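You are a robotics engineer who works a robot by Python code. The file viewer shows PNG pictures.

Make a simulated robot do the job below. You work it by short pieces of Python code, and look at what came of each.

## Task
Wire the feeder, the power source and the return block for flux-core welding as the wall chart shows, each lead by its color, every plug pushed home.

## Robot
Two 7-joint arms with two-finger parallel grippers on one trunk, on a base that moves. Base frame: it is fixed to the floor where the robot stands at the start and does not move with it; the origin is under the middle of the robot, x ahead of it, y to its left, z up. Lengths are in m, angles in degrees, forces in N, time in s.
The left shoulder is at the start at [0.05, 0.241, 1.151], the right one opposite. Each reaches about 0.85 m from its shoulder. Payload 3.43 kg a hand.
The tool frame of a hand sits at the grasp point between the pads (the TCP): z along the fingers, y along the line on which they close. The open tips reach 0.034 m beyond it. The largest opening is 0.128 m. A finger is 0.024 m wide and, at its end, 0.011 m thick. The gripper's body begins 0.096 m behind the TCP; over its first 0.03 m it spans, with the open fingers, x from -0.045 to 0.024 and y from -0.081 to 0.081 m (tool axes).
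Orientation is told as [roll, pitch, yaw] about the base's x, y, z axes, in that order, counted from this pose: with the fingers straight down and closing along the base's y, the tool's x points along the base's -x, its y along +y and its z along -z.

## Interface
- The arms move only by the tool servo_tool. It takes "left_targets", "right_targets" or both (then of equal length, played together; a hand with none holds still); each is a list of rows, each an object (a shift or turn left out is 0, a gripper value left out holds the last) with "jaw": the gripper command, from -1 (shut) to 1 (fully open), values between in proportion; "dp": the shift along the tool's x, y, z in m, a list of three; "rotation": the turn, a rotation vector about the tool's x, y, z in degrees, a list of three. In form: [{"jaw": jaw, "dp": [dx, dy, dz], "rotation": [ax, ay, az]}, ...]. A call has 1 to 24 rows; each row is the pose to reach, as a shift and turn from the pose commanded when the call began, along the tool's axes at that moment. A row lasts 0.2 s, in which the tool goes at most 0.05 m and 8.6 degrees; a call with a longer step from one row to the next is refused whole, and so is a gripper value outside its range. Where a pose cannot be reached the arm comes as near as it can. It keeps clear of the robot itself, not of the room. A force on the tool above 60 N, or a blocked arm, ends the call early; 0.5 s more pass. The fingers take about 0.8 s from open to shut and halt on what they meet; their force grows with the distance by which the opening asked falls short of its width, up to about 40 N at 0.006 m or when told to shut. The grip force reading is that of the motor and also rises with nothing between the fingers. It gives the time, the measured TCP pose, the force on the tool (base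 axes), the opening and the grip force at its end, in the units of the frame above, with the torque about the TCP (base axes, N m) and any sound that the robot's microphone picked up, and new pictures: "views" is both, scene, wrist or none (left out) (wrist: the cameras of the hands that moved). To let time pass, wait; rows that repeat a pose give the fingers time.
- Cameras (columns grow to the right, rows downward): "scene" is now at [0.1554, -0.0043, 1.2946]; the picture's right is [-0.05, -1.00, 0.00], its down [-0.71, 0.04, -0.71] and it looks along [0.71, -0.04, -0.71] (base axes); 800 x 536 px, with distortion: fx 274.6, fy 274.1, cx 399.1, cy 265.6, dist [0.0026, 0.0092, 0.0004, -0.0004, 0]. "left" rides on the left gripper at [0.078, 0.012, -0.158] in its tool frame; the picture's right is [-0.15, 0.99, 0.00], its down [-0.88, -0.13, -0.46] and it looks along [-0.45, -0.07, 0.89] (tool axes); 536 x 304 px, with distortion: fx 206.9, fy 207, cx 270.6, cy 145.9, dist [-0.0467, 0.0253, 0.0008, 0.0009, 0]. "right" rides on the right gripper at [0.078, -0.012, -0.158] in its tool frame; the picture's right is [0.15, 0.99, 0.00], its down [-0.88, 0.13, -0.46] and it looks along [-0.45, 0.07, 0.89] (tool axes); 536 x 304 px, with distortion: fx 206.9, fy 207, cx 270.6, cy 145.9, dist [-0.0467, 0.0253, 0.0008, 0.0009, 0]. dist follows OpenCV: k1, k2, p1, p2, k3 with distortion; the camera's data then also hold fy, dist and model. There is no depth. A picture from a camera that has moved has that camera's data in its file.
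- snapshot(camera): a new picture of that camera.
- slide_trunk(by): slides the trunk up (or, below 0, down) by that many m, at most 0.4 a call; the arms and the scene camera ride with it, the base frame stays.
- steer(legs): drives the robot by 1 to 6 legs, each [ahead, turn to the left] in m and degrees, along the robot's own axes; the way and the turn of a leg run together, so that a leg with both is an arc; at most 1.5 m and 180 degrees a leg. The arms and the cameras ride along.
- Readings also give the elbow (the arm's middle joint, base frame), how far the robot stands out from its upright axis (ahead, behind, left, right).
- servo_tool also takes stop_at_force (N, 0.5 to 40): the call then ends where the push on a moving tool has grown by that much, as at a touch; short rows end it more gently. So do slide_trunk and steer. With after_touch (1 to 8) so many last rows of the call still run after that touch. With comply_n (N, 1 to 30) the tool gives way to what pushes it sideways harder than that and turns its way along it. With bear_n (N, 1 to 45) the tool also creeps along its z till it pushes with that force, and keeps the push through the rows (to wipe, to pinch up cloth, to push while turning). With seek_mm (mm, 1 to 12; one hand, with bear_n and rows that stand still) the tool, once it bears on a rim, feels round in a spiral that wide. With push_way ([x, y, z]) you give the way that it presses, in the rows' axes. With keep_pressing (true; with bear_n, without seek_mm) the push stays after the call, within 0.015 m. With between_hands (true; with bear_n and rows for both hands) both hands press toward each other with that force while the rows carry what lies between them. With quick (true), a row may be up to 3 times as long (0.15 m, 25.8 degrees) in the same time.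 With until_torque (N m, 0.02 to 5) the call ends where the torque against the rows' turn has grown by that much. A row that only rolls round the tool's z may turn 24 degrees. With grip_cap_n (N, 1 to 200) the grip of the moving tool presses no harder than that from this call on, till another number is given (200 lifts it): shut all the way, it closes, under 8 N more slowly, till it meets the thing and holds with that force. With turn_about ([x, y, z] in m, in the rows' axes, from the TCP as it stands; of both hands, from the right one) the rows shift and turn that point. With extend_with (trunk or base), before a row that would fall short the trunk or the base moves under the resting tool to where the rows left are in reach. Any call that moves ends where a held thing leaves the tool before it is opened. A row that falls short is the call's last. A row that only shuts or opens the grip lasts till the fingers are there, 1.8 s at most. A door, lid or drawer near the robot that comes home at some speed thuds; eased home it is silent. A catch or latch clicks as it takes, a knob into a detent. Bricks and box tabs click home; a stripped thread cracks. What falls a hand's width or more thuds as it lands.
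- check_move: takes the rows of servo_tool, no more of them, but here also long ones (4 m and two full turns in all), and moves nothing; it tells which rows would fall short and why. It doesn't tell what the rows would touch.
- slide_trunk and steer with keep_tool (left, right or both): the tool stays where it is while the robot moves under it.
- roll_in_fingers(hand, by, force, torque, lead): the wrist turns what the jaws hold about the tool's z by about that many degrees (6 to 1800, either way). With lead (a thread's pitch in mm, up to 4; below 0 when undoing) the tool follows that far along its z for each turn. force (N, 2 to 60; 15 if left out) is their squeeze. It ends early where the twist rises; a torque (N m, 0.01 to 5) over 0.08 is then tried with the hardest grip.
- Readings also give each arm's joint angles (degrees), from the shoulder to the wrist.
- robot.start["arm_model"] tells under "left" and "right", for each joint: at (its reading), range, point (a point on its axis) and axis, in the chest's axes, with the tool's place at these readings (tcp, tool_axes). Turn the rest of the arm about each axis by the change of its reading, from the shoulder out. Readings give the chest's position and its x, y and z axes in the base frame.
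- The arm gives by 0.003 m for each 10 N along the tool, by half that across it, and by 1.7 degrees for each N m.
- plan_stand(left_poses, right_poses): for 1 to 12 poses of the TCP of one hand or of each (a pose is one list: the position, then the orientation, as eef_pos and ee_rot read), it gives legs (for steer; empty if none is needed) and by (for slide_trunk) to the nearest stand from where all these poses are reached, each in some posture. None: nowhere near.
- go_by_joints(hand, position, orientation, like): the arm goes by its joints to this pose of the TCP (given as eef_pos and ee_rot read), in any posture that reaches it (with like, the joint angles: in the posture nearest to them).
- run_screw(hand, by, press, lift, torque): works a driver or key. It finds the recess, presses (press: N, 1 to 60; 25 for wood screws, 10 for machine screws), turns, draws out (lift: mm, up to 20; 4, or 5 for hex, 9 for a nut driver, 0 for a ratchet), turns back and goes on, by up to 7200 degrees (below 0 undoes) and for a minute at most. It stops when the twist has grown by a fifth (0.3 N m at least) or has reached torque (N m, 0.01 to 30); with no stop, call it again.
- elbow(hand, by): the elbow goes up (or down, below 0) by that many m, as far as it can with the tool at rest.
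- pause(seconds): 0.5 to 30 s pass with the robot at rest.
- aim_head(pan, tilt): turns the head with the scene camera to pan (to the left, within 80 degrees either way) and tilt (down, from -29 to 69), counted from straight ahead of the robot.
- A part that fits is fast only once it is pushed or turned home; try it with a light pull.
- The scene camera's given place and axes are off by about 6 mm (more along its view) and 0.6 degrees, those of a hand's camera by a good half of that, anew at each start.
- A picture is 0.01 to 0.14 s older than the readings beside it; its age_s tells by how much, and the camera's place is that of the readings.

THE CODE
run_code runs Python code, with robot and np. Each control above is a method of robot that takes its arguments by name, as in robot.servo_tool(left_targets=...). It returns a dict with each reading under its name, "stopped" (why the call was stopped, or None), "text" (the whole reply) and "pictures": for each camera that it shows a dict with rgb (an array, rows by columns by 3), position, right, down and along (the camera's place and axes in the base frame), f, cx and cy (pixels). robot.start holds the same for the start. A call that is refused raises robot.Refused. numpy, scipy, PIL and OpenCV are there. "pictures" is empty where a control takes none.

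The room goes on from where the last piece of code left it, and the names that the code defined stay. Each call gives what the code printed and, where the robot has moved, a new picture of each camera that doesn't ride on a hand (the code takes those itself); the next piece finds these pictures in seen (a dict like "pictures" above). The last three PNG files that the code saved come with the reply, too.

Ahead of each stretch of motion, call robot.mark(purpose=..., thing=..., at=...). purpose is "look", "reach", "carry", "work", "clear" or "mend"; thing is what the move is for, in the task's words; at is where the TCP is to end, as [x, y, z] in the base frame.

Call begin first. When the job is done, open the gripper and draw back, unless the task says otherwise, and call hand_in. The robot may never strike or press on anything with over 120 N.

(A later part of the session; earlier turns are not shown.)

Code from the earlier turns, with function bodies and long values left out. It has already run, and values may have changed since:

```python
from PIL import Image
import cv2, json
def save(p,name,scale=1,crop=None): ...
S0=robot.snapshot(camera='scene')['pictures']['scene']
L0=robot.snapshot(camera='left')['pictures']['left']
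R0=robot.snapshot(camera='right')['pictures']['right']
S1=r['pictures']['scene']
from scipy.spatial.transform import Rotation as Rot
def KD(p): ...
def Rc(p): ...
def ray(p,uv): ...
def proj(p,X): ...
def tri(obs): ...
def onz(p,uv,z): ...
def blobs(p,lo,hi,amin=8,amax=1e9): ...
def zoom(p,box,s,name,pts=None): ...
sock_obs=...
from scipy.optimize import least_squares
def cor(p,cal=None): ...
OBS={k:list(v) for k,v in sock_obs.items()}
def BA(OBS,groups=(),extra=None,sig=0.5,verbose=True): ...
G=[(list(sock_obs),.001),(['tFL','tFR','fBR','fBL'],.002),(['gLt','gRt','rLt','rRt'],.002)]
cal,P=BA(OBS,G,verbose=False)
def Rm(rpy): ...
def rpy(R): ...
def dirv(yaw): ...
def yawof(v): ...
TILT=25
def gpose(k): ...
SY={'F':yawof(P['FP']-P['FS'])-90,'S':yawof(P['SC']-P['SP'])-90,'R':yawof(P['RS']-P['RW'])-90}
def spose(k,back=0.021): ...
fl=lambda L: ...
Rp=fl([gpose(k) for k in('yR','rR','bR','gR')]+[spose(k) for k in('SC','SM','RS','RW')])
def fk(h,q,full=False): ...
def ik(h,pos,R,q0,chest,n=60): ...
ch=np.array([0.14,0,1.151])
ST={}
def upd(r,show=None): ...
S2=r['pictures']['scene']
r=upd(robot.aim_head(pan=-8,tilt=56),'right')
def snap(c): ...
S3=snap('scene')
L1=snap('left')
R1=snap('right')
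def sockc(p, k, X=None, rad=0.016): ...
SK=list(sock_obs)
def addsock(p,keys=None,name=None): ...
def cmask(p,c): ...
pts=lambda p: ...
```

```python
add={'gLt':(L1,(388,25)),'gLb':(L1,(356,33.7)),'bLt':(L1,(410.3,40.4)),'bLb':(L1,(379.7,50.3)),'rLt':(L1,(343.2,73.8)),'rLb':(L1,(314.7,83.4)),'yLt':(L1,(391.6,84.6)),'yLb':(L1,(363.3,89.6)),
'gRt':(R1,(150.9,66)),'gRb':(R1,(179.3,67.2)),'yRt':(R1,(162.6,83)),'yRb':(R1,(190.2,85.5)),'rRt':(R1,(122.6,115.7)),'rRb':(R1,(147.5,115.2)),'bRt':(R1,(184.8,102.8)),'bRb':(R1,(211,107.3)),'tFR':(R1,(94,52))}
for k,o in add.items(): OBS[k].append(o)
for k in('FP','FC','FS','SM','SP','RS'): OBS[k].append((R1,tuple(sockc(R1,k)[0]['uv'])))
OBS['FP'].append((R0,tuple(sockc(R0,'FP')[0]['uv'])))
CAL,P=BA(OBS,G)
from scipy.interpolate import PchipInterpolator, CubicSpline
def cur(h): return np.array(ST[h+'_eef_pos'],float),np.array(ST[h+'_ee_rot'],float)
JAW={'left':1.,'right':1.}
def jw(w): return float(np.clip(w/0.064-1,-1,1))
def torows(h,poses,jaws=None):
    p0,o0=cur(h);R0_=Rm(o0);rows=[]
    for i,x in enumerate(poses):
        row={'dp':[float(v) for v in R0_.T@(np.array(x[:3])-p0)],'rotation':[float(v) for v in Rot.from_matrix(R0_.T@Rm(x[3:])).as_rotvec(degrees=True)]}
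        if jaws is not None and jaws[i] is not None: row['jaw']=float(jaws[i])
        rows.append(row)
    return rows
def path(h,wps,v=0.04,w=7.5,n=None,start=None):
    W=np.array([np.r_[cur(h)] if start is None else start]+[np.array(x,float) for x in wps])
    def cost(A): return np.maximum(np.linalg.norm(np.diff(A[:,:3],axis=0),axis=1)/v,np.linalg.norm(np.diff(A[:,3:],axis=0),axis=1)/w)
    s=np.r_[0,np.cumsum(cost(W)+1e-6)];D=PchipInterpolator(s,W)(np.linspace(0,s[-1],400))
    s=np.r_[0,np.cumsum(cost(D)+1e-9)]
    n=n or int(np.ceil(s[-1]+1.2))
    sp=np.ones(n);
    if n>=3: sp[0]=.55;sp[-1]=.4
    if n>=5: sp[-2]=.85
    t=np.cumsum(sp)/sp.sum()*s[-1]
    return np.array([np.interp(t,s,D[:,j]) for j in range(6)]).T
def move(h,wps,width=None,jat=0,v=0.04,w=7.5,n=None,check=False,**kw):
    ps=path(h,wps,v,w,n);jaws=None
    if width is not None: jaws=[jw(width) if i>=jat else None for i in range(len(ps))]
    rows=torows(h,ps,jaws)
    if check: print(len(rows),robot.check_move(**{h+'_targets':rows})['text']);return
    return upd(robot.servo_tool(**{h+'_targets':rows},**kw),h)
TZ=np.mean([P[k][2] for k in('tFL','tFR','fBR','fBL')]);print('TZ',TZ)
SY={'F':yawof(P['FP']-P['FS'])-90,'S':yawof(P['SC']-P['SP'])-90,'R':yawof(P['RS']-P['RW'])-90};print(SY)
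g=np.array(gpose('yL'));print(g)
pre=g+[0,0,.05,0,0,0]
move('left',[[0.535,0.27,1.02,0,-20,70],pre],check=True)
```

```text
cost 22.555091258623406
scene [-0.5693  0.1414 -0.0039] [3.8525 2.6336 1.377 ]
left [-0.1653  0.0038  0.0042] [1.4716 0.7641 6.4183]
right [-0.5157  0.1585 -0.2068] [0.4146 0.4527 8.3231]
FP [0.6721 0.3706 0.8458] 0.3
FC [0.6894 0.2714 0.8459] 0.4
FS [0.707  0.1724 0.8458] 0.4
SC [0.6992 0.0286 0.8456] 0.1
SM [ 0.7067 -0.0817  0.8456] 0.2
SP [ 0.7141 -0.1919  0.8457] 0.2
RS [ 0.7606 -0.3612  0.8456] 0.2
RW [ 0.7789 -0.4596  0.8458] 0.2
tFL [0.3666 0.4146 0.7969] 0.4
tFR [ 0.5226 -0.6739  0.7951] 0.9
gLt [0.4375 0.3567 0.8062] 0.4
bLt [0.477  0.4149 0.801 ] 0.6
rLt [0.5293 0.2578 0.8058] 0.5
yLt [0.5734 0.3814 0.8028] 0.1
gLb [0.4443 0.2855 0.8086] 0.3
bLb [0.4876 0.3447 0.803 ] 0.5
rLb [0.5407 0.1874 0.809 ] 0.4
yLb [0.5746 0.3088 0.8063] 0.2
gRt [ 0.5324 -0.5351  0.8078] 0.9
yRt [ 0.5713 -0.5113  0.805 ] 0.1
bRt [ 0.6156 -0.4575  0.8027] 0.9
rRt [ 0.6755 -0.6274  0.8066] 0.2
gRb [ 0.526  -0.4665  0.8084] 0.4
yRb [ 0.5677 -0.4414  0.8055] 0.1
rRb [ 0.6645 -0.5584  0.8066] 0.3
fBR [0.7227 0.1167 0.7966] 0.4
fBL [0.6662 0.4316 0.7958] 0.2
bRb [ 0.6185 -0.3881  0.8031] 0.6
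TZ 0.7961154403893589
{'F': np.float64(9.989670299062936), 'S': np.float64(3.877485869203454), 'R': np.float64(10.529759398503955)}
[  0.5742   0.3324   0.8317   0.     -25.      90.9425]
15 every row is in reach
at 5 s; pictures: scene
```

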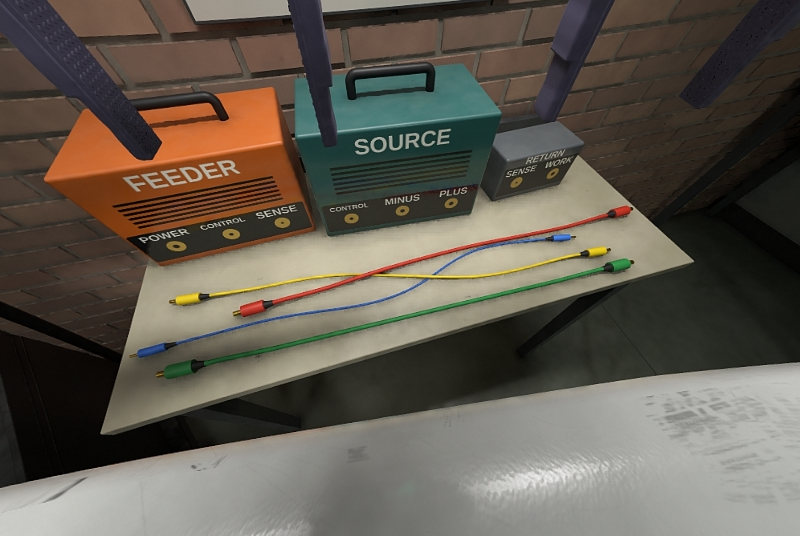

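```python
pre=g+[-.002,-.002,.05,0,0,0]
robot.mark(purpose="reach", thing="yellow lead's left plug", at=[float(x) for x in g[:3]])
r=move('left',[[0.535,0.27,1.02,0,-20,70],pre],width=0.046,jat=3)
L2=snap('left');S4=snap('scene')
zoom(L2,(130,40,410,220),5,'a.png',proj(cor(L2),np.array([P[k] for k in('yLt','yLb','bLt','bLb','FP','FC','rLt','rLb')])));
```

```text
t 8.1 stop None | [0.5727, 0.3312, 0.8809] [0.0, -25.1, 90.7] F [1.2, 0.9, 0.3] w 0.0457 0.0 q [105.5, 47.7, -120.3, 109.2, -98.7, 90.9, -29.0]
   > left joints allow a turn about the tool's z of: [140.0, -200.0]
at 8 s; pictures: scene, a.png
```

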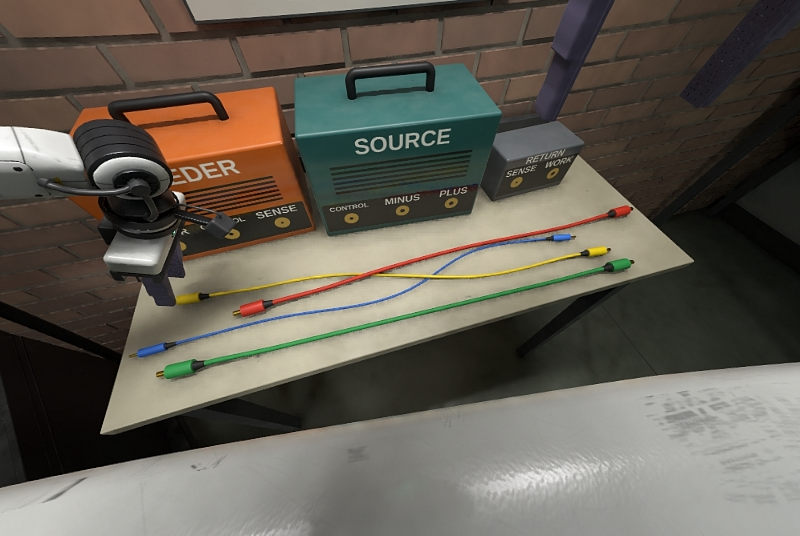

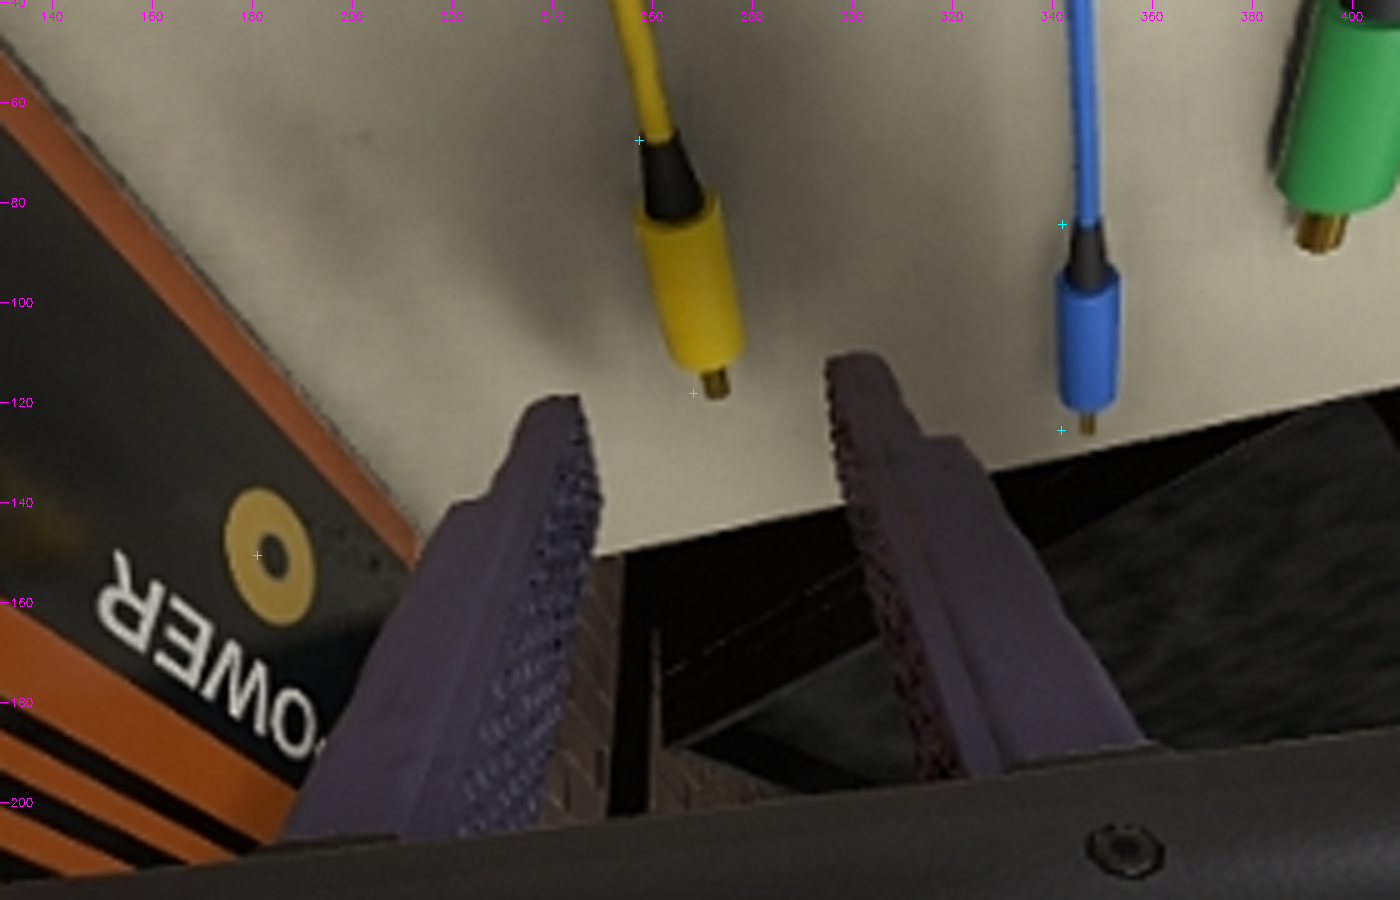

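```python
def tag(p,h):
    p['tool']=cur(h);p['w']=ST[h+'_width'];return p
tag(L2,'left')
L0['tool']=(np.array(robot.start['left_eef_pos']),np.array(robot.start['left_ee_rot']));R0['tool']=(np.array(robot.start['right_eef_pos']),np.array(robot.start['right_ee_rot']))
def toolcam(p):
    p0,o=p['tool'];R=Rm(o);q=dict(p);q['position']=R.T@(p['position']-p0)
    for k in('right','down','along'): q[k]=R.T@p[k]
    return q
for p in(L0,L2,R0): q=toolcam(p);print(q['position'],q['right'],q['down'],q['along'])
def fingerpts(w): return np.array([[x,s*w/2,.034] for s in(-1,1) for x in(.012,-.012)])
a=zoom(L0,(185,110,225,160),10,None,proj(cor(toolcam(L0)),fingerpts(.128)));b=zoom(L0,(325,90,365,140),10,None,proj(cor(toolcam(L0)),fingerpts(.128)))
c=zoom(L2,(230,100,310,150),10,None,proj(cor(toolcam(L2)),fingerpts(.0457)))
Image.fromarray(np.vstack([np.hstack([a,b]),c])).save('a.png')
a=zoom(R0,(185,90,225,140),10,None,proj(cor(toolcam(R0)),fingerpts(.128)));b=zoom(R0,(320,110,360,160),10,None,proj(cor(toolcam(R0)),fingerpts(.128)))
Image.fromarray(np.hstack([a,b])).save('b.png')
save(L2,'l.png',2)
```

```text
[ 0.0776  0.0111 -0.1585] [-0.1459  0.9893  0.0013] [-0.8804 -0.1292 -0.4564] [-0.4514 -0.0678  0.8898]
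[ 0.0774  0.0132 -0.1573] [-0.1454  0.9894 -0.0011] [-0.8804 -0.13   -0.4561] [-0.4514 -0.0654  0.8899]
[ 0.078  -0.0125 -0.1575] [ 0.1425  0.9898 -0.001 ] [-0.8797  0.1262 -0.4584] [-0.4536  0.0661  0.8887]
at 8 s; pictures: a.png, b.png, l.png
```

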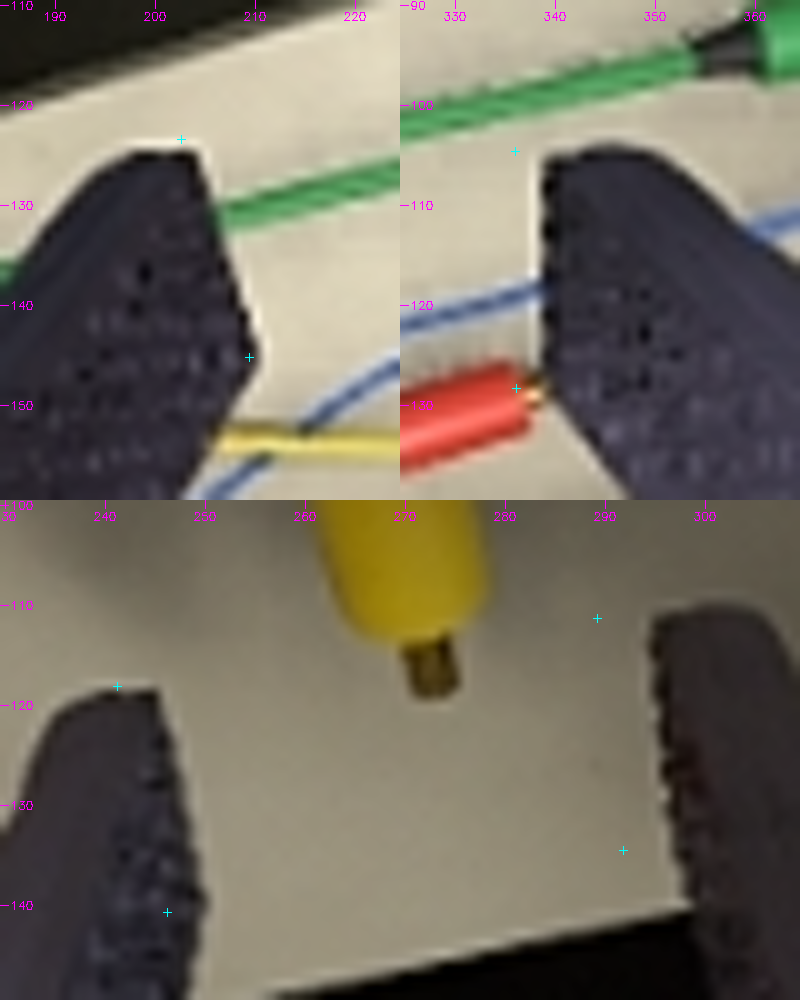

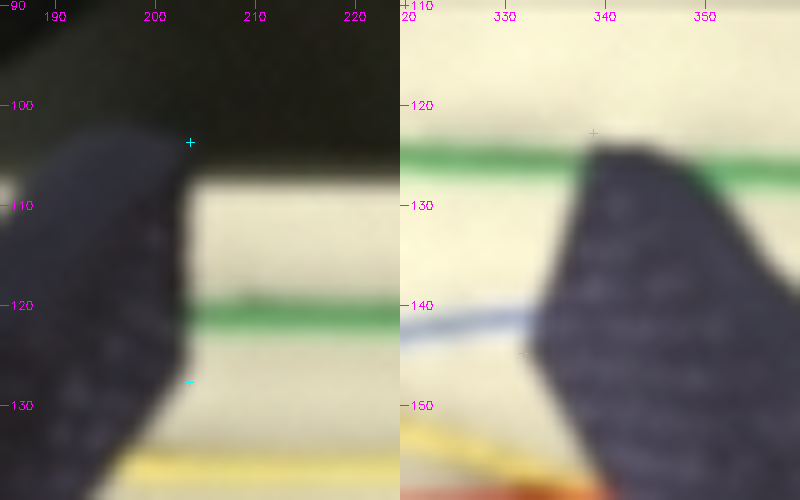

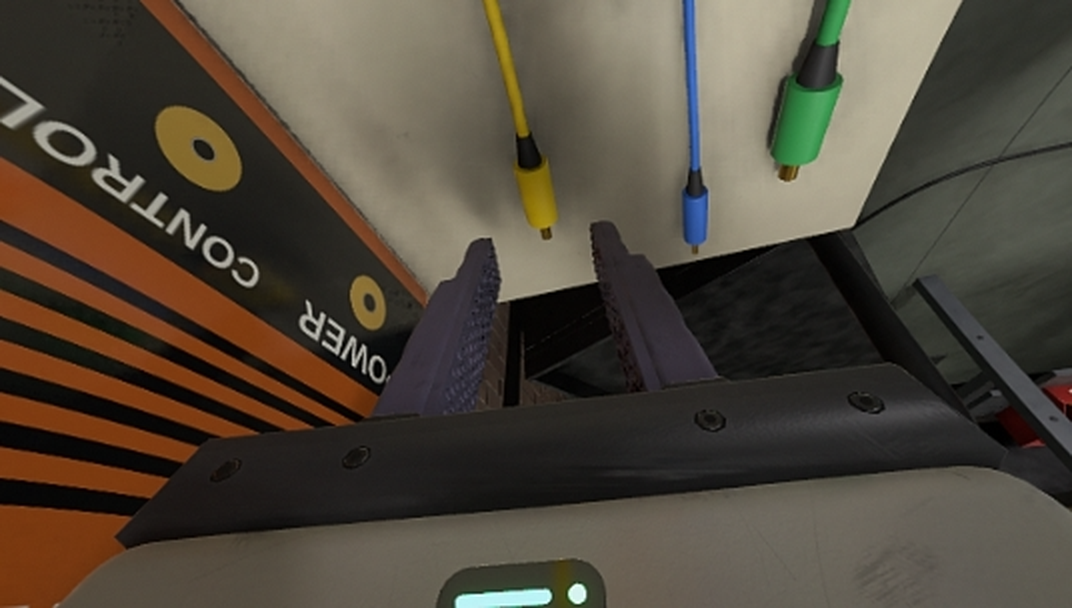

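```python
def nomcam(p,pos,ax):
    q={k:p[k] for k in('f','fy','cx','cy','dist','cam')};q['position']=np.array(pos);q['right'],q['down'],q['along']=map(np.array,ax);return q
TC={'left':nomcam(L0,[.0778,.012,-.158],[[-.1456,.9893,0],[-.8804,-.1296,-.4562],[-.4514,-.0665,.8899]]),
    'right':nomcam(R0,[.078,-.012,-.158],[[.1435,.9897,0],[-.880,.1276,-.4575],[-.4528,.0657,.8892]])}
def proj(p,X):
    X=np.asarray(X,float);c=(X-p['position'])@Rc(p);x=c[...,0]/c[...,2];y=c[...,1]/c[...,2];k1,k2,p1,p2,k3=p['dist']
    r2=x*x+y*y;f=1+k1*r2+k2*r2*r2
    return np.stack([p['f']*(x*f+2*p1*x*y+p2*(r2+2*x*x))+p['cx'],p['fy']*(y*f+p1*(r2+2*y*y)+2*p2*x*y)+p['cy']],-1)
FOBS=[('left',.128,[(204.2,124.7),(210.6,145.3),(338.6,105.5),(338.8,127.8)]),('left',.0457,[(245.3,118.5),(250.2,139.8),(294.3,111.2),None]),
      ('right',.128,[(203.5,103.8),(203.3,126.5),(338.6,124),(332,144.3)])]
def BA2(verbose=True,sig=.4):
    keys=[k for k in OBS if len(OBS[k])>=2];pics={}
    for i,k in enumerate(keys):
        for p,uv in OBS[k]: e=pics.setdefault(id(p),(p,[],[],[]));e[1].append(i);e[2].append(uv);e[3].append(.25 if k in SK else .6)
    pics=list(pics.values());cams=['scene','left','right'];nP=len(pics);ix={k:i for i,k in enumerate(keys)}
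    def un(x): return {c:x[6*i:6*i+6] for i,c in enumerate(cams)},x[18:22],x[22:22+6*nP].reshape(-1,6),x[22+6*nP:].reshape(-1,3)
    def f(x):
        cal,fg,dv,X=un(x);r=[]
        for (p,ii,uv,sg),d in zip(pics,dv):
            r.append(((proj(cor(p,{p['cam']:cal[p['cam']]+d}),X[ii])-np.array(uv))/np.array(sg)[:,None]).ravel())
            r.append(d/np.array([.001]*3+[.0006]*3))
        for c in cams:
            s=1 if c=='scene' else .6
            r+=[cal[c][:3]/np.radians(.45*s),cal[c][3:]/(np.array([.004,.004,.007])*s)]
        for h,w,uvs in FOBS:
            F=np.array([[fg[3]+xx*(.012+fg[0]),s*(w/2+fg[1]),.034+fg[2]] for s in(-1,1) for xx in(1,-1)]);pr=proj(cor(TC[h],cal),F)
            r+=[(a-np.array(b))/.4 for a,b in zip(pr,uvs) if b is not None]
        r.append(fg/np.array([.001,.001,.0005,.0003]))
        for g_,sg in G:
            z=X[[ix[k] for k in g_],2];r.append((z-z.mean())/sg)
        return np.concatenate(r)
    s=least_squares(f,np.r_[np.concatenate([CAL[c] for c in cams]),np.zeros(4+6*nP),np.array([P[k] for k in keys]).ravel()],loss='soft_l1',f_scale=2,x_scale=0.01,max_nfev=15)
    cal,fg,dv,X=un(s.x);CAL.update(cal);P.update(dict(zip(keys,X)))
    SY.update({'F':yawof(P['FP']-P['FS'])-90,'S':yawof(P['SC']-P['SP'])-90,'R':yawof(P['RS']-P['RW'])-90})
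    print('cost',s.cost,'fg',fg*1000,'dev',np.abs(dv).max(0),SY)
    for c in cams: print(c,np.degrees(cal[c][:3]),cal[c][3:]*1000)
    if verbose: print('; '.join('%s %s'%(k,P[k]) for k in keys))
addsock(L2,['FP','FC'],'a.png')
for k,uv in {'yLt':(272.8,117.3),'yLb':(261.3,66.3),'bLt':(347,125.3),'bLb':(347,83.7),'gLt':(393.5,87.5),'tFL':(427,113.5)}.items(): OBS[k].append((L2,uv))
import time;t=time.time();BA2();print(time.time()-t)
```

```text
cost 34.453115171358526 fg [-0.6609  0.3514  0.1938  0.0747] dev [0.0005 0.0011 0.0003 0.001  0.0004 0.0007] {'F': np.float64(9.900771364285049), 'S': np.float64(3.9495121156261064), 'R': np.float64(10.587490851818004)}
scene [-0.551   0.1212  0.003 ] [4.7801 2.6081 1.4068]
left [-0.1488  0.0865  0.0078] [-1.7594  0.8543  7.0937]
right [-0.4739  0.1478 -0.2697] [0.1641 0.6143 8.2569]
FP [0.6716 0.3695 0.8462]; FC [0.689  0.2704 0.8464]; FS [0.7062 0.1713 0.8465]; SC [0.6986 0.0277 0.8462]; SM [ 0.7063 -0.0823  0.8461]; SP [ 0.7138 -0.1924  0.8463]; RS [ 0.7605 -0.3616  0.8459]; RW [ 0.7789 -0.46    0.846 ]; tFL [0.3663 0.4137 0.7973]; tFR [ 0.5227 -0.6743  0.7952]; gLt [0.4361 0.3539 0.8077]; bLt [0.4756 0.4128 0.8022]; rLt [0.5289 0.2569 0.806 ]; yLt [0.572  0.3799 0.803 ]; gLb [0.4439 0.2845 0.8086]; bLb [0.487  0.3436 0.8032]; rLb [0.5404 0.1864 0.8091]; yLb [0.5747 0.3079 0.8058]; gRt [ 0.5325 -0.5353  0.8079]; yRt [ 0.5712 -0.5115  0.805 ]; bRt [ 0.6152 -0.4579  0.8027]; rRt [ 0.6753 -0.6275  0.8067]; gRb [ 0.5259 -0.4668  0.8085]; yRb [ 0.5675 -0.4417  0.8056]; rRb [ 0.6644 -0.5586  0.8066]; fBR [0.7227 0.1161 0.7966]; fBL [0.6661 0.4312 0.7957]; bRb [ 0.6183 -0.3886  0.8033]
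1.1791460514068604
at 8 s; pictures: a.png
```

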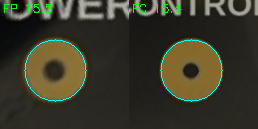

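```python
DIM={'y':[.009,.042],'b':[.007,.042],'g':[.0115,.042],'r':[.0115,.042]}  # body radius, length
PIN={'y':.003,'b':.002,'g':.0045,'r':.0045};LP=.014;LB=.016
TH=np.linspace(0,2*np.pi,48,endpoint=False)
def circ(c,a,r):
    u=np.cross(a,[0.1,0.2,1]);u/=np.linalg.norm(u);v=np.cross(a,u)
    return c+r*(np.outer(np.cos(TH),u)+np.outer(np.sin(TH),v))
def axv(yaw,pit): return dirv(yaw)*np.cos(np.radians(pit))+np.array([0,0,np.sin(np.radians(pit))])
DIRS=np.stack([np.cos(np.linspace(0,2*np.pi,720,endpoint=False)),np.sin(np.linspace(0,2*np.pi,720,endpoint=False))])
def sdist(H,Q): return (Q@DIRS-(H@DIRS).max(0)).max(1)
def parts(q,c,a,col,dim=None):
    r,l=dim if dim is not None else DIM[col]
    return (proj(q,np.vstack([circ(c+a*l/2,a,r),circ(c-a*l/2,a,r)])),proj(q,np.vstack([circ(c+a*l/2,a,PIN[col]),circ(c+a*(l/2+LP),a,PIN[col])])),
            proj(q,np.vstack([circ(c-a*l/2,a,r*.75),circ(c-a*(l/2+LB),a,r*.45),circ(c-a*(l/2+.04),a,r*.4)])))
def edgepts(p,q,c,a,col,tol=4):
    B,Pn,Bt=parts(q,c,a,col);x0,y0=np.maximum(B.min(0)-10,0).astype(int);x1,y1=(B.max(0)+10).astype(int);s=4
    im=cv2.resize(p['rgb'][y0:y1,x0:x1],None,fx=s,fy=s,interpolation=cv2.INTER_CUBIC).astype(float);R_,G_,B_=im[...,0],im[...,1],im[...,2]
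    sc={'r':R_-np.maximum(G_,B_),'y':np.minimum(R_,G_)-B_*1.2,'b':B_-R_,'g':G_-R_}[col].astype(np.float32)
    loc=cv2.dilate(cv2.GaussianBlur(sc,(0,0),2),np.ones((25,25),np.uint8))
    m=((sc>.5*loc)&(sc>.22*sc.max())).astype(np.uint8)
    cs,_=cv2.findContours(m,cv2.RETR_EXTERNAL,cv2.CHAIN_APPROX_NONE)
    E=np.vstack([k[:,0] for k in cs]).astype(float);E=(E+.5)/s-.5+[x0,y0]
    k=(np.abs(sdist(B,E))<tol)&(sdist(Bt,E)>1.5)
    if col=='y': k&=sdist(Pn,E)>1
    return E[k][::2]
def drawplug(p,q,c,a,col,s=8,m=22,E=None,extra=None):
    B,Pn,Bt=parts(q,c,a,col);ct=B.mean(0);H,W=p['rgb'].shape[:2]
    x0=int(np.clip(ct[0]-m,0,W-2*m));y0=int(np.clip(ct[1]-m,0,H-2*m));im=zoom(p,(x0,y0,x0+2*m,y0+2*m),s,None,extra)
    for Q in(B,Pn): cv2.polylines(im,[cv2.convexHull(((Q-[x0,y0]+.5)*s).astype(np.int32))],True,(255,255,255),1)
    if E is not None:
        for e in((E-[x0,y0]+.5)*s).astype(int): cv2.circle(im,tuple(int(v) for v in e),1,(255,0,255),-1)
    return im
def fitplug(pics,col,c,yaw,pit=0,zprior=None,freedim=False,name='a.png',pits=3,tols=(5,3,2)):
    x=np.r_[c,yaw,pit,DIM[col]];qs=[cor(p) for p in pics];c0=np.array(c)
    for tol in tols:
        Es=[edgepts(p,q,x[:3],axv(*x[3:5]),col,tol) for p,q in zip(pics,qs)]
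        def f(z):
            r=[sdist(parts(q,z[:3],axv(*z[3:5]),col,z[5:7])[0]+z[7+2*i:9+2*i],E)/.4*np.sqrt(25/max(len(E),25)) for i,(q,E) in enumerate(zip(qs,Es))]
            r+=[z[7:]/np.repeat([.3]+[.8]*(len(pics)-1),2),[(z[4]-pit)/pits],(z[5:7]-DIM[col])/(.003 if freedim else .0002),(z[:3]-c0)/.03]
            if zprior is not None: r.append([(z[2]-zprior)/.001])
            return np.concatenate(r)
        s=least_squares(f,np.r_[x,np.zeros(2*len(pics))],loss='soft_l1',f_scale=.6,x_scale=np.r_[[.001]*3,1,1,.001,.001,np.ones(2*len(pics))]);x=s.x[:7]
    print(col,'c',x[:3],'yaw,pitch',x[3:5].round(1),'dim',(x[5:]*1000).round(1),'cost',round(s.cost,1))
    im=np.hstack([drawplug(p,q,x[:3],axv(*x[3:5]),col,6,35,E) for p,q,E in zip(pics,qs,Es)])
    if name: Image.fromarray(im).save(name)
    return x,im
PL={};ims=[]
for k,pics in(('yL',[L2,L1,S3]),('bL',[L2,L1,S3]),('gL',[L2,L1,S3]),('rL',[L1,S3,S0])):
    x,im=fitplug(pics,k[0],(P[k+'t']+P[k+'b'])/2,yawof(P[k+'t']-P[k+'b']),freedim=True,name=None);PL[k]=x;ims.append(im)
Image.fromarray(np.vstack(ims[:3])).save('a.png')
```

```text
y c [0.5717 0.3367 0.8117] yaw,pitch [93.3  0.5] dim [ 8.  41.9] cost 10.2
b c [0.4813 0.3729 0.8075] yaw,pitch [100.2  -0.6] dim [ 5.9 41.9] cost 7.8
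g c [0.4405 0.3151 0.8113] yaw,pitch [96.3  1.1] dim [ 9.9 42. ] cost 10.2
r c [0.535  0.2176 0.8093] yaw,pitch [99.9 -1.9] dim [10. 42.] cost 9.5
at 8 s; pictures: a.png
```

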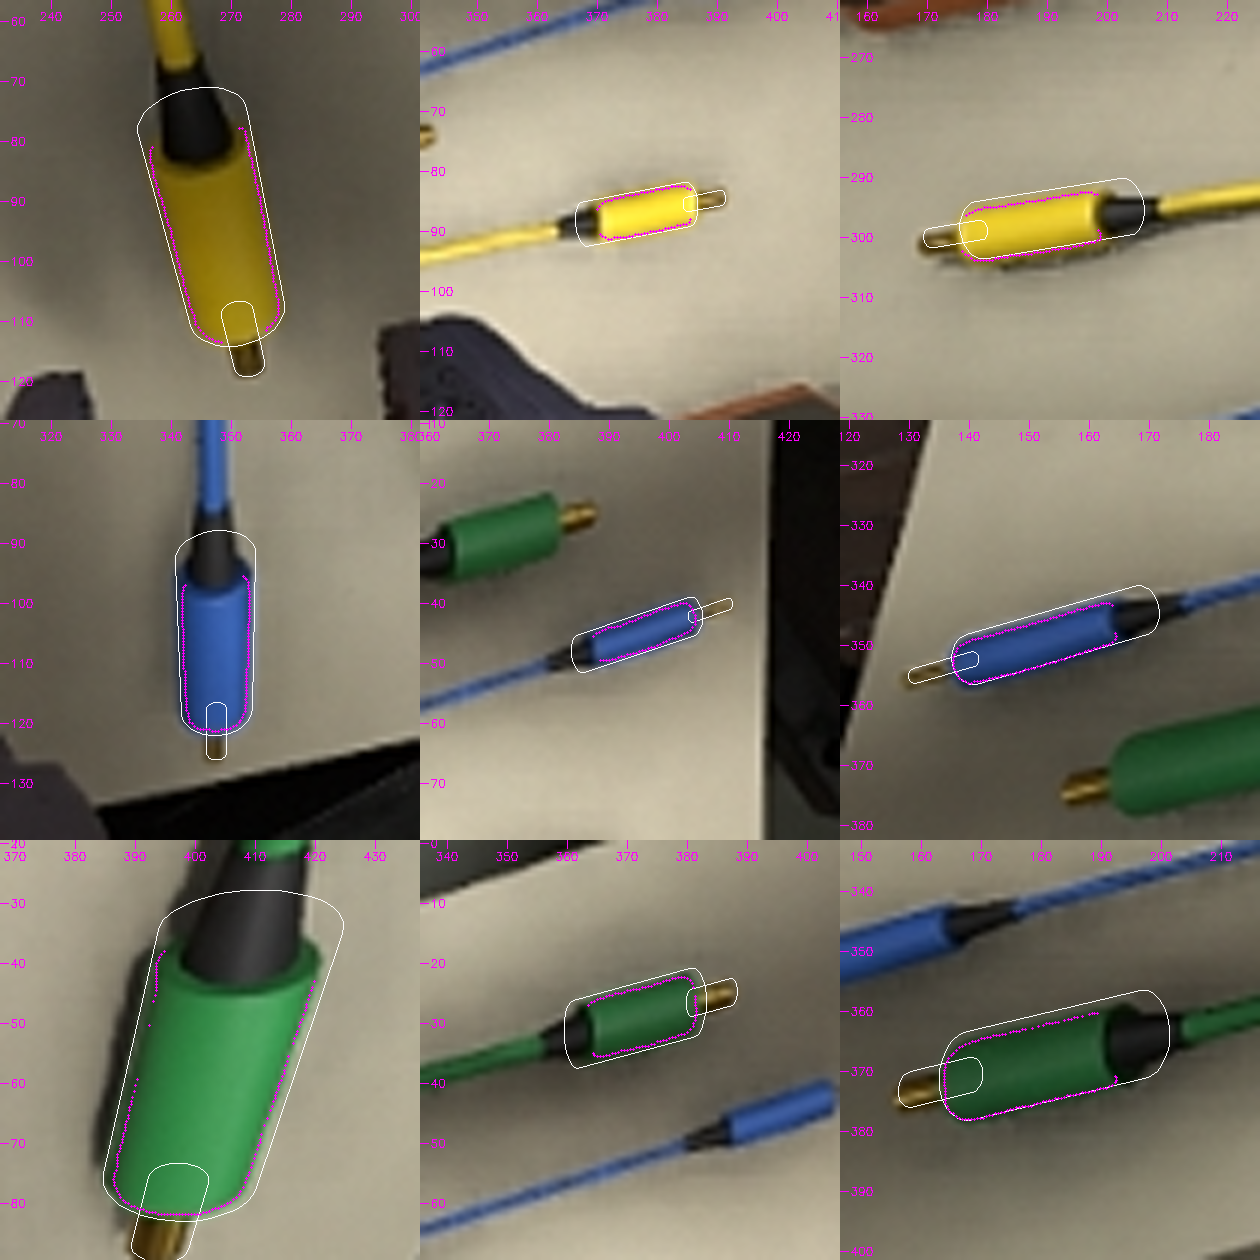

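```python
DIM={'y':[.0083,.040],'b':[.006,.040],'g':[.0101,.040],'r':[.0101,.040]};LP=.014;LB=.018;PIN.update(g=.004,r=.004)
TZ=.7968
ims=[]
for k,pics in(('yL',[L2,L1,S3]),('bL',[L2,L1,S3]),('gL',[L2,L1,S3]),('rL',[L1,S3,S0])):
    x,im=fitplug(pics,k[0],P[k+'t']*.53+P[k+'b']*.47,yawof(P[k+'t']-P[k+'b']),zprior=TZ+DIM[k[0]][0],pits=1,name=None);PL[k]=x;ims.append(im)
Image.fromarray(np.vstack(ims[:3])).save('a.png')
```

```text
y c [0.5719 0.3415 0.8072] yaw,pitch [92.9  0.1] dim [ 8.2 40. ] cost 8.8
b c [0.4805 0.3753 0.8057] yaw,pitch [99.9 -0.1] dim [ 5.9 40. ] cost 11.7
g c [0.4394 0.3172 0.8099] yaw,pitch [96.3  0.5] dim [ 9.9 40. ] cost 15.7
r c [0.5355 0.2195 0.807 ] yaw,pitch [101.   0.] dim [10. 40.] cost 14.3
at 8 s; pictures: a.png
```

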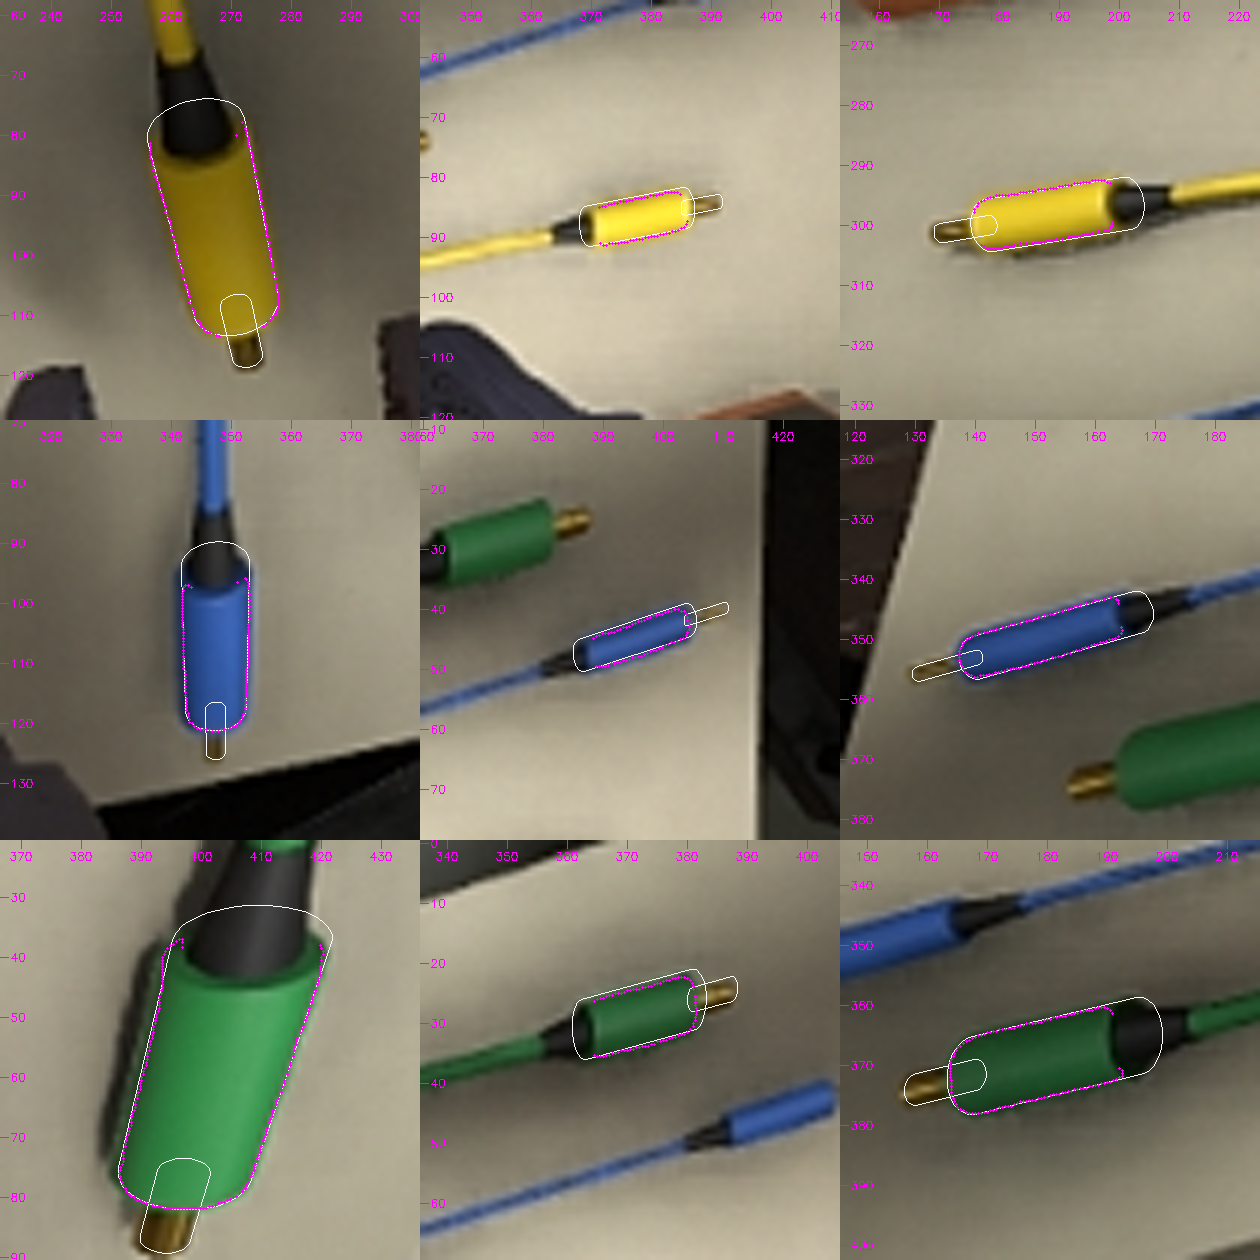

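```python
DIM={'y':[.0083,.036],'b':[.006,.036],'g':[.0101,.036],'r':[.0101,.036]};LP=.016;LB=.019
ims=[]
for k,pics in(('yL',[L2,L1,S3]),('bL',[L2,L1,S3]),('gL',[L2,L1,S3]),('rL',[L1,S3,S0])):
    x,im=fitplug(pics,k[0],P[k+'t']*.52+P[k+'b']*.48,yawof(P[k+'t']-P[k+'b']),pits=1,name=None);PL[k]=x;ims.append(im)
Image.fromarray(np.vstack(ims[:3])).save('a.png')
```

```text
y c [0.5715 0.3393 0.8118] yaw,pitch [93.   0.1] dim [ 8.1 36. ] cost 5.0
b c [0.4806 0.3762 0.807 ] yaw,pitch [100.1  -0.7] dim [ 5.9 36. ] cost 4.8
g c [0.441  0.3168 0.8127] yaw,pitch [96.4  0.8] dim [ 9.8 36.2] cost 13.3
r c [0.5345 0.2206 0.8092] yaw,pitch [100.9  -0.2] dim [10.1 36. ] cost 5.7
at 8 s; pictures: a.png
```

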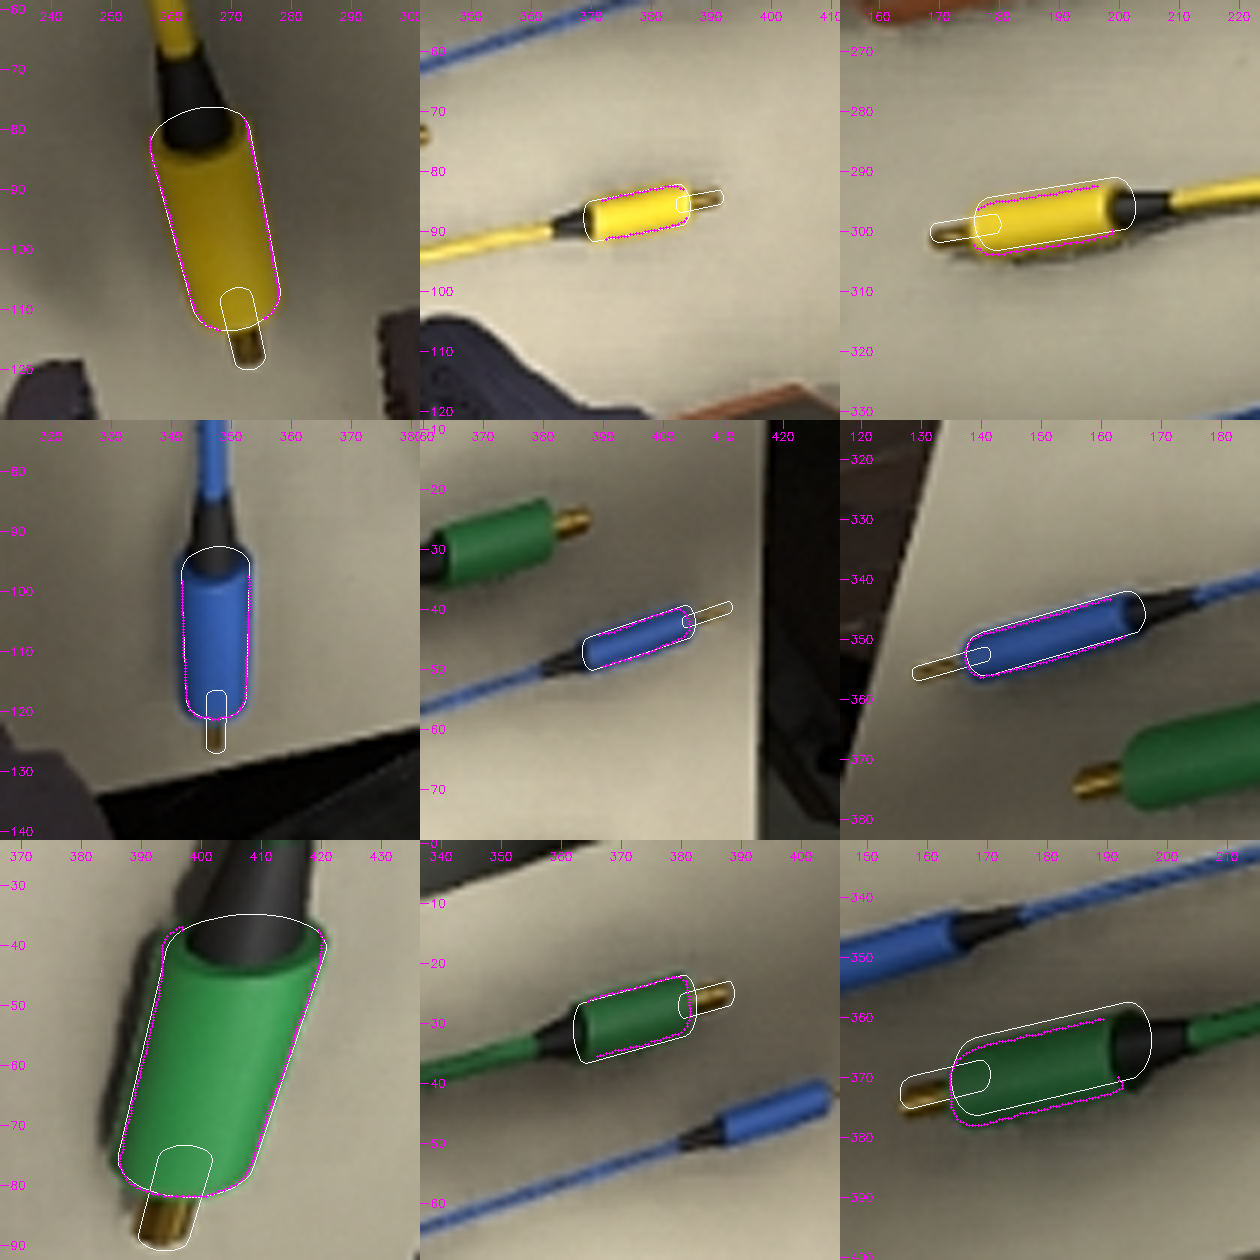

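```python
for c in DIM: DIM[c][1]=.037
LP=.0145
def grasp_pose(c,yaw,z,ahead=.013): 
    p=np.array([c[0],c[1],0])-dirv(yaw)*ahead;return np.array([p[0],p[1],z,0,-TILT,yaw])
g=grasp_pose([.5718,.3425],93,.8325)
robot.mark(purpose="reach", thing="yellow lead's left plug", at=[float(x) for x in g[:3]])
r=move('left',[g+[0,0,.012,0,0,0],g],v=.007,stop_at_force=4)
L3=tag(snap('left'),'left');zoom(L3,(200,70,340,170),8,'a.png');
```

```text
t 11.0 stop stopped in row 9 (left hand): the force on the tool changed by as much as was asked; the commanded pose now lies on the row's line, as far along as the tool got | [0.572, 0.3278, 0.8348] [0.0, -25.1, 93.4] F [-0.4, 0.0, 0.2] w 0.0457 0.1 q [99.6, 45.4, -121.5, 105.9, -101.6, 87.1, -25.0]
   > left joints allow a turn about the tool's z of: [140.0, -200.0]
   > stopped in row 9 (left hand): the force on the tool changed by as much as was asked; the commanded pose now lies on the row's line, as far along as the tool got
at 11 s; pictures: scene, a.png
```

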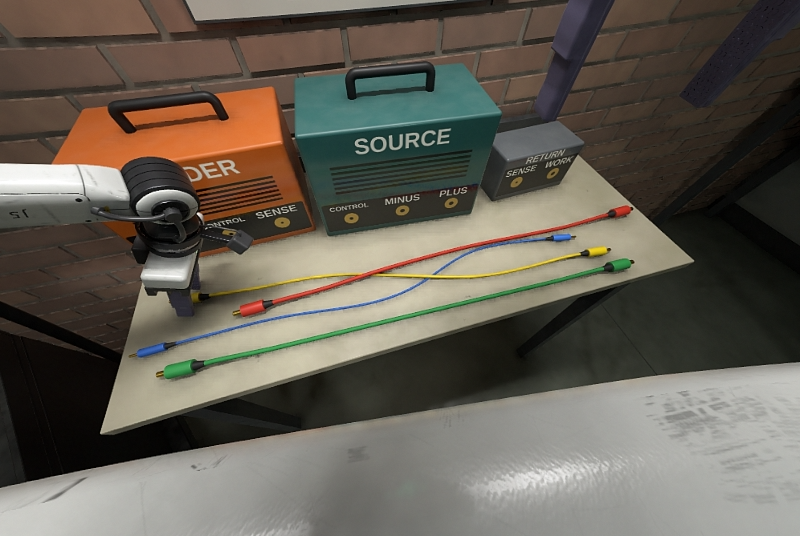

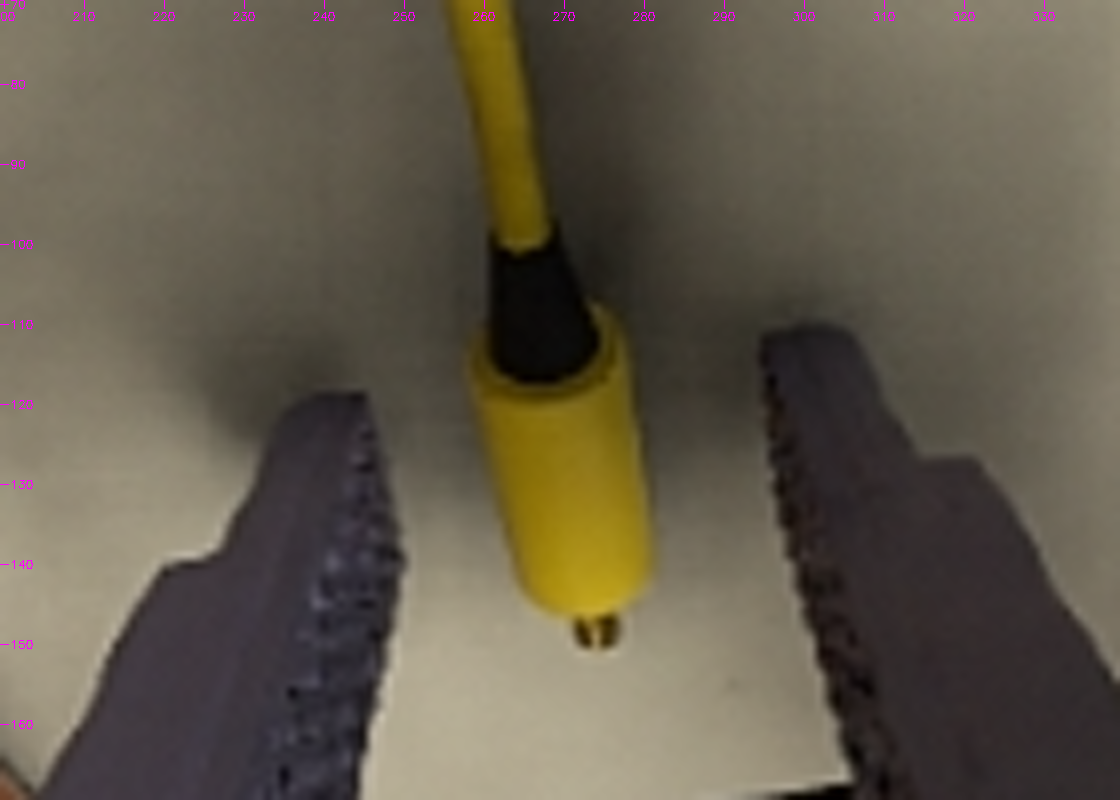

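```python
TZ=.799
def grip(h,dz=0):
    x=np.r_[cur(h)]+[0,0,dz,0,0,0]
    return upd(robot.servo_tool(**{h+'_targets':torows(h,[x,x],[-1,-1])}),h)
r=grip('left',.0006)
L4=tag(snap('left'),'left')
assert .010<ST['left_width']<.02
def sock_pose(k,gap,dz,tip=.047):
    p=P[k]-dirv(SY[k[0]])*(tip+gap);return np.array([p[0],p[1],p[2]+dz,0,-TILT,SY[k[0]]])
s=sock_pose('FC',.018,.0295)
robot.mark(purpose="carry", thing="yellow plug to the feeder's CONTROL socket", at=[float(x) for x in s[:3]])
r=move('left',[[.576,.315,.872,0,-25,78],[.598,.262,.88,0,-25,25],s])
L5=tag(snap('left'),'left');S5=snap('scene')
Image.fromarray(np.hstack([zoom(L4,(230,80,310,200),8,None),zoom(L5,(230,80,310,200),8,None,proj(cor(L5),P['FC']))])).save('a.png')
zoom(S5,(120,180,360,400),5,'b.png');
```

```text
t 11.9 stop None | [0.5708, 0.3287, 0.8371] [0.0, -25.1, 93.4] F [-0.6, -0.1, 0.5] w 0.0165 40.1 q [99.6, 45.5, -121.5, 106.0, -101.6, 87.1, -25.1]
   > left joints allow a turn about the tool's z of: [140.0, -200.0]
t 15.0 stop None | [0.6263, 0.2598, 0.8749] [-0.3, -25.1, 10.0] F [0.6, 0.6, -1.1] w 0.0165 40.7 q [108.1, 53.9, -124.0, 119.7, -117.0, 62.7, -96.1]
   > left joints allow a turn about the tool's z of: [80.0, -280.0]
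at 15 s; pictures: scene, a.png, b.png
```

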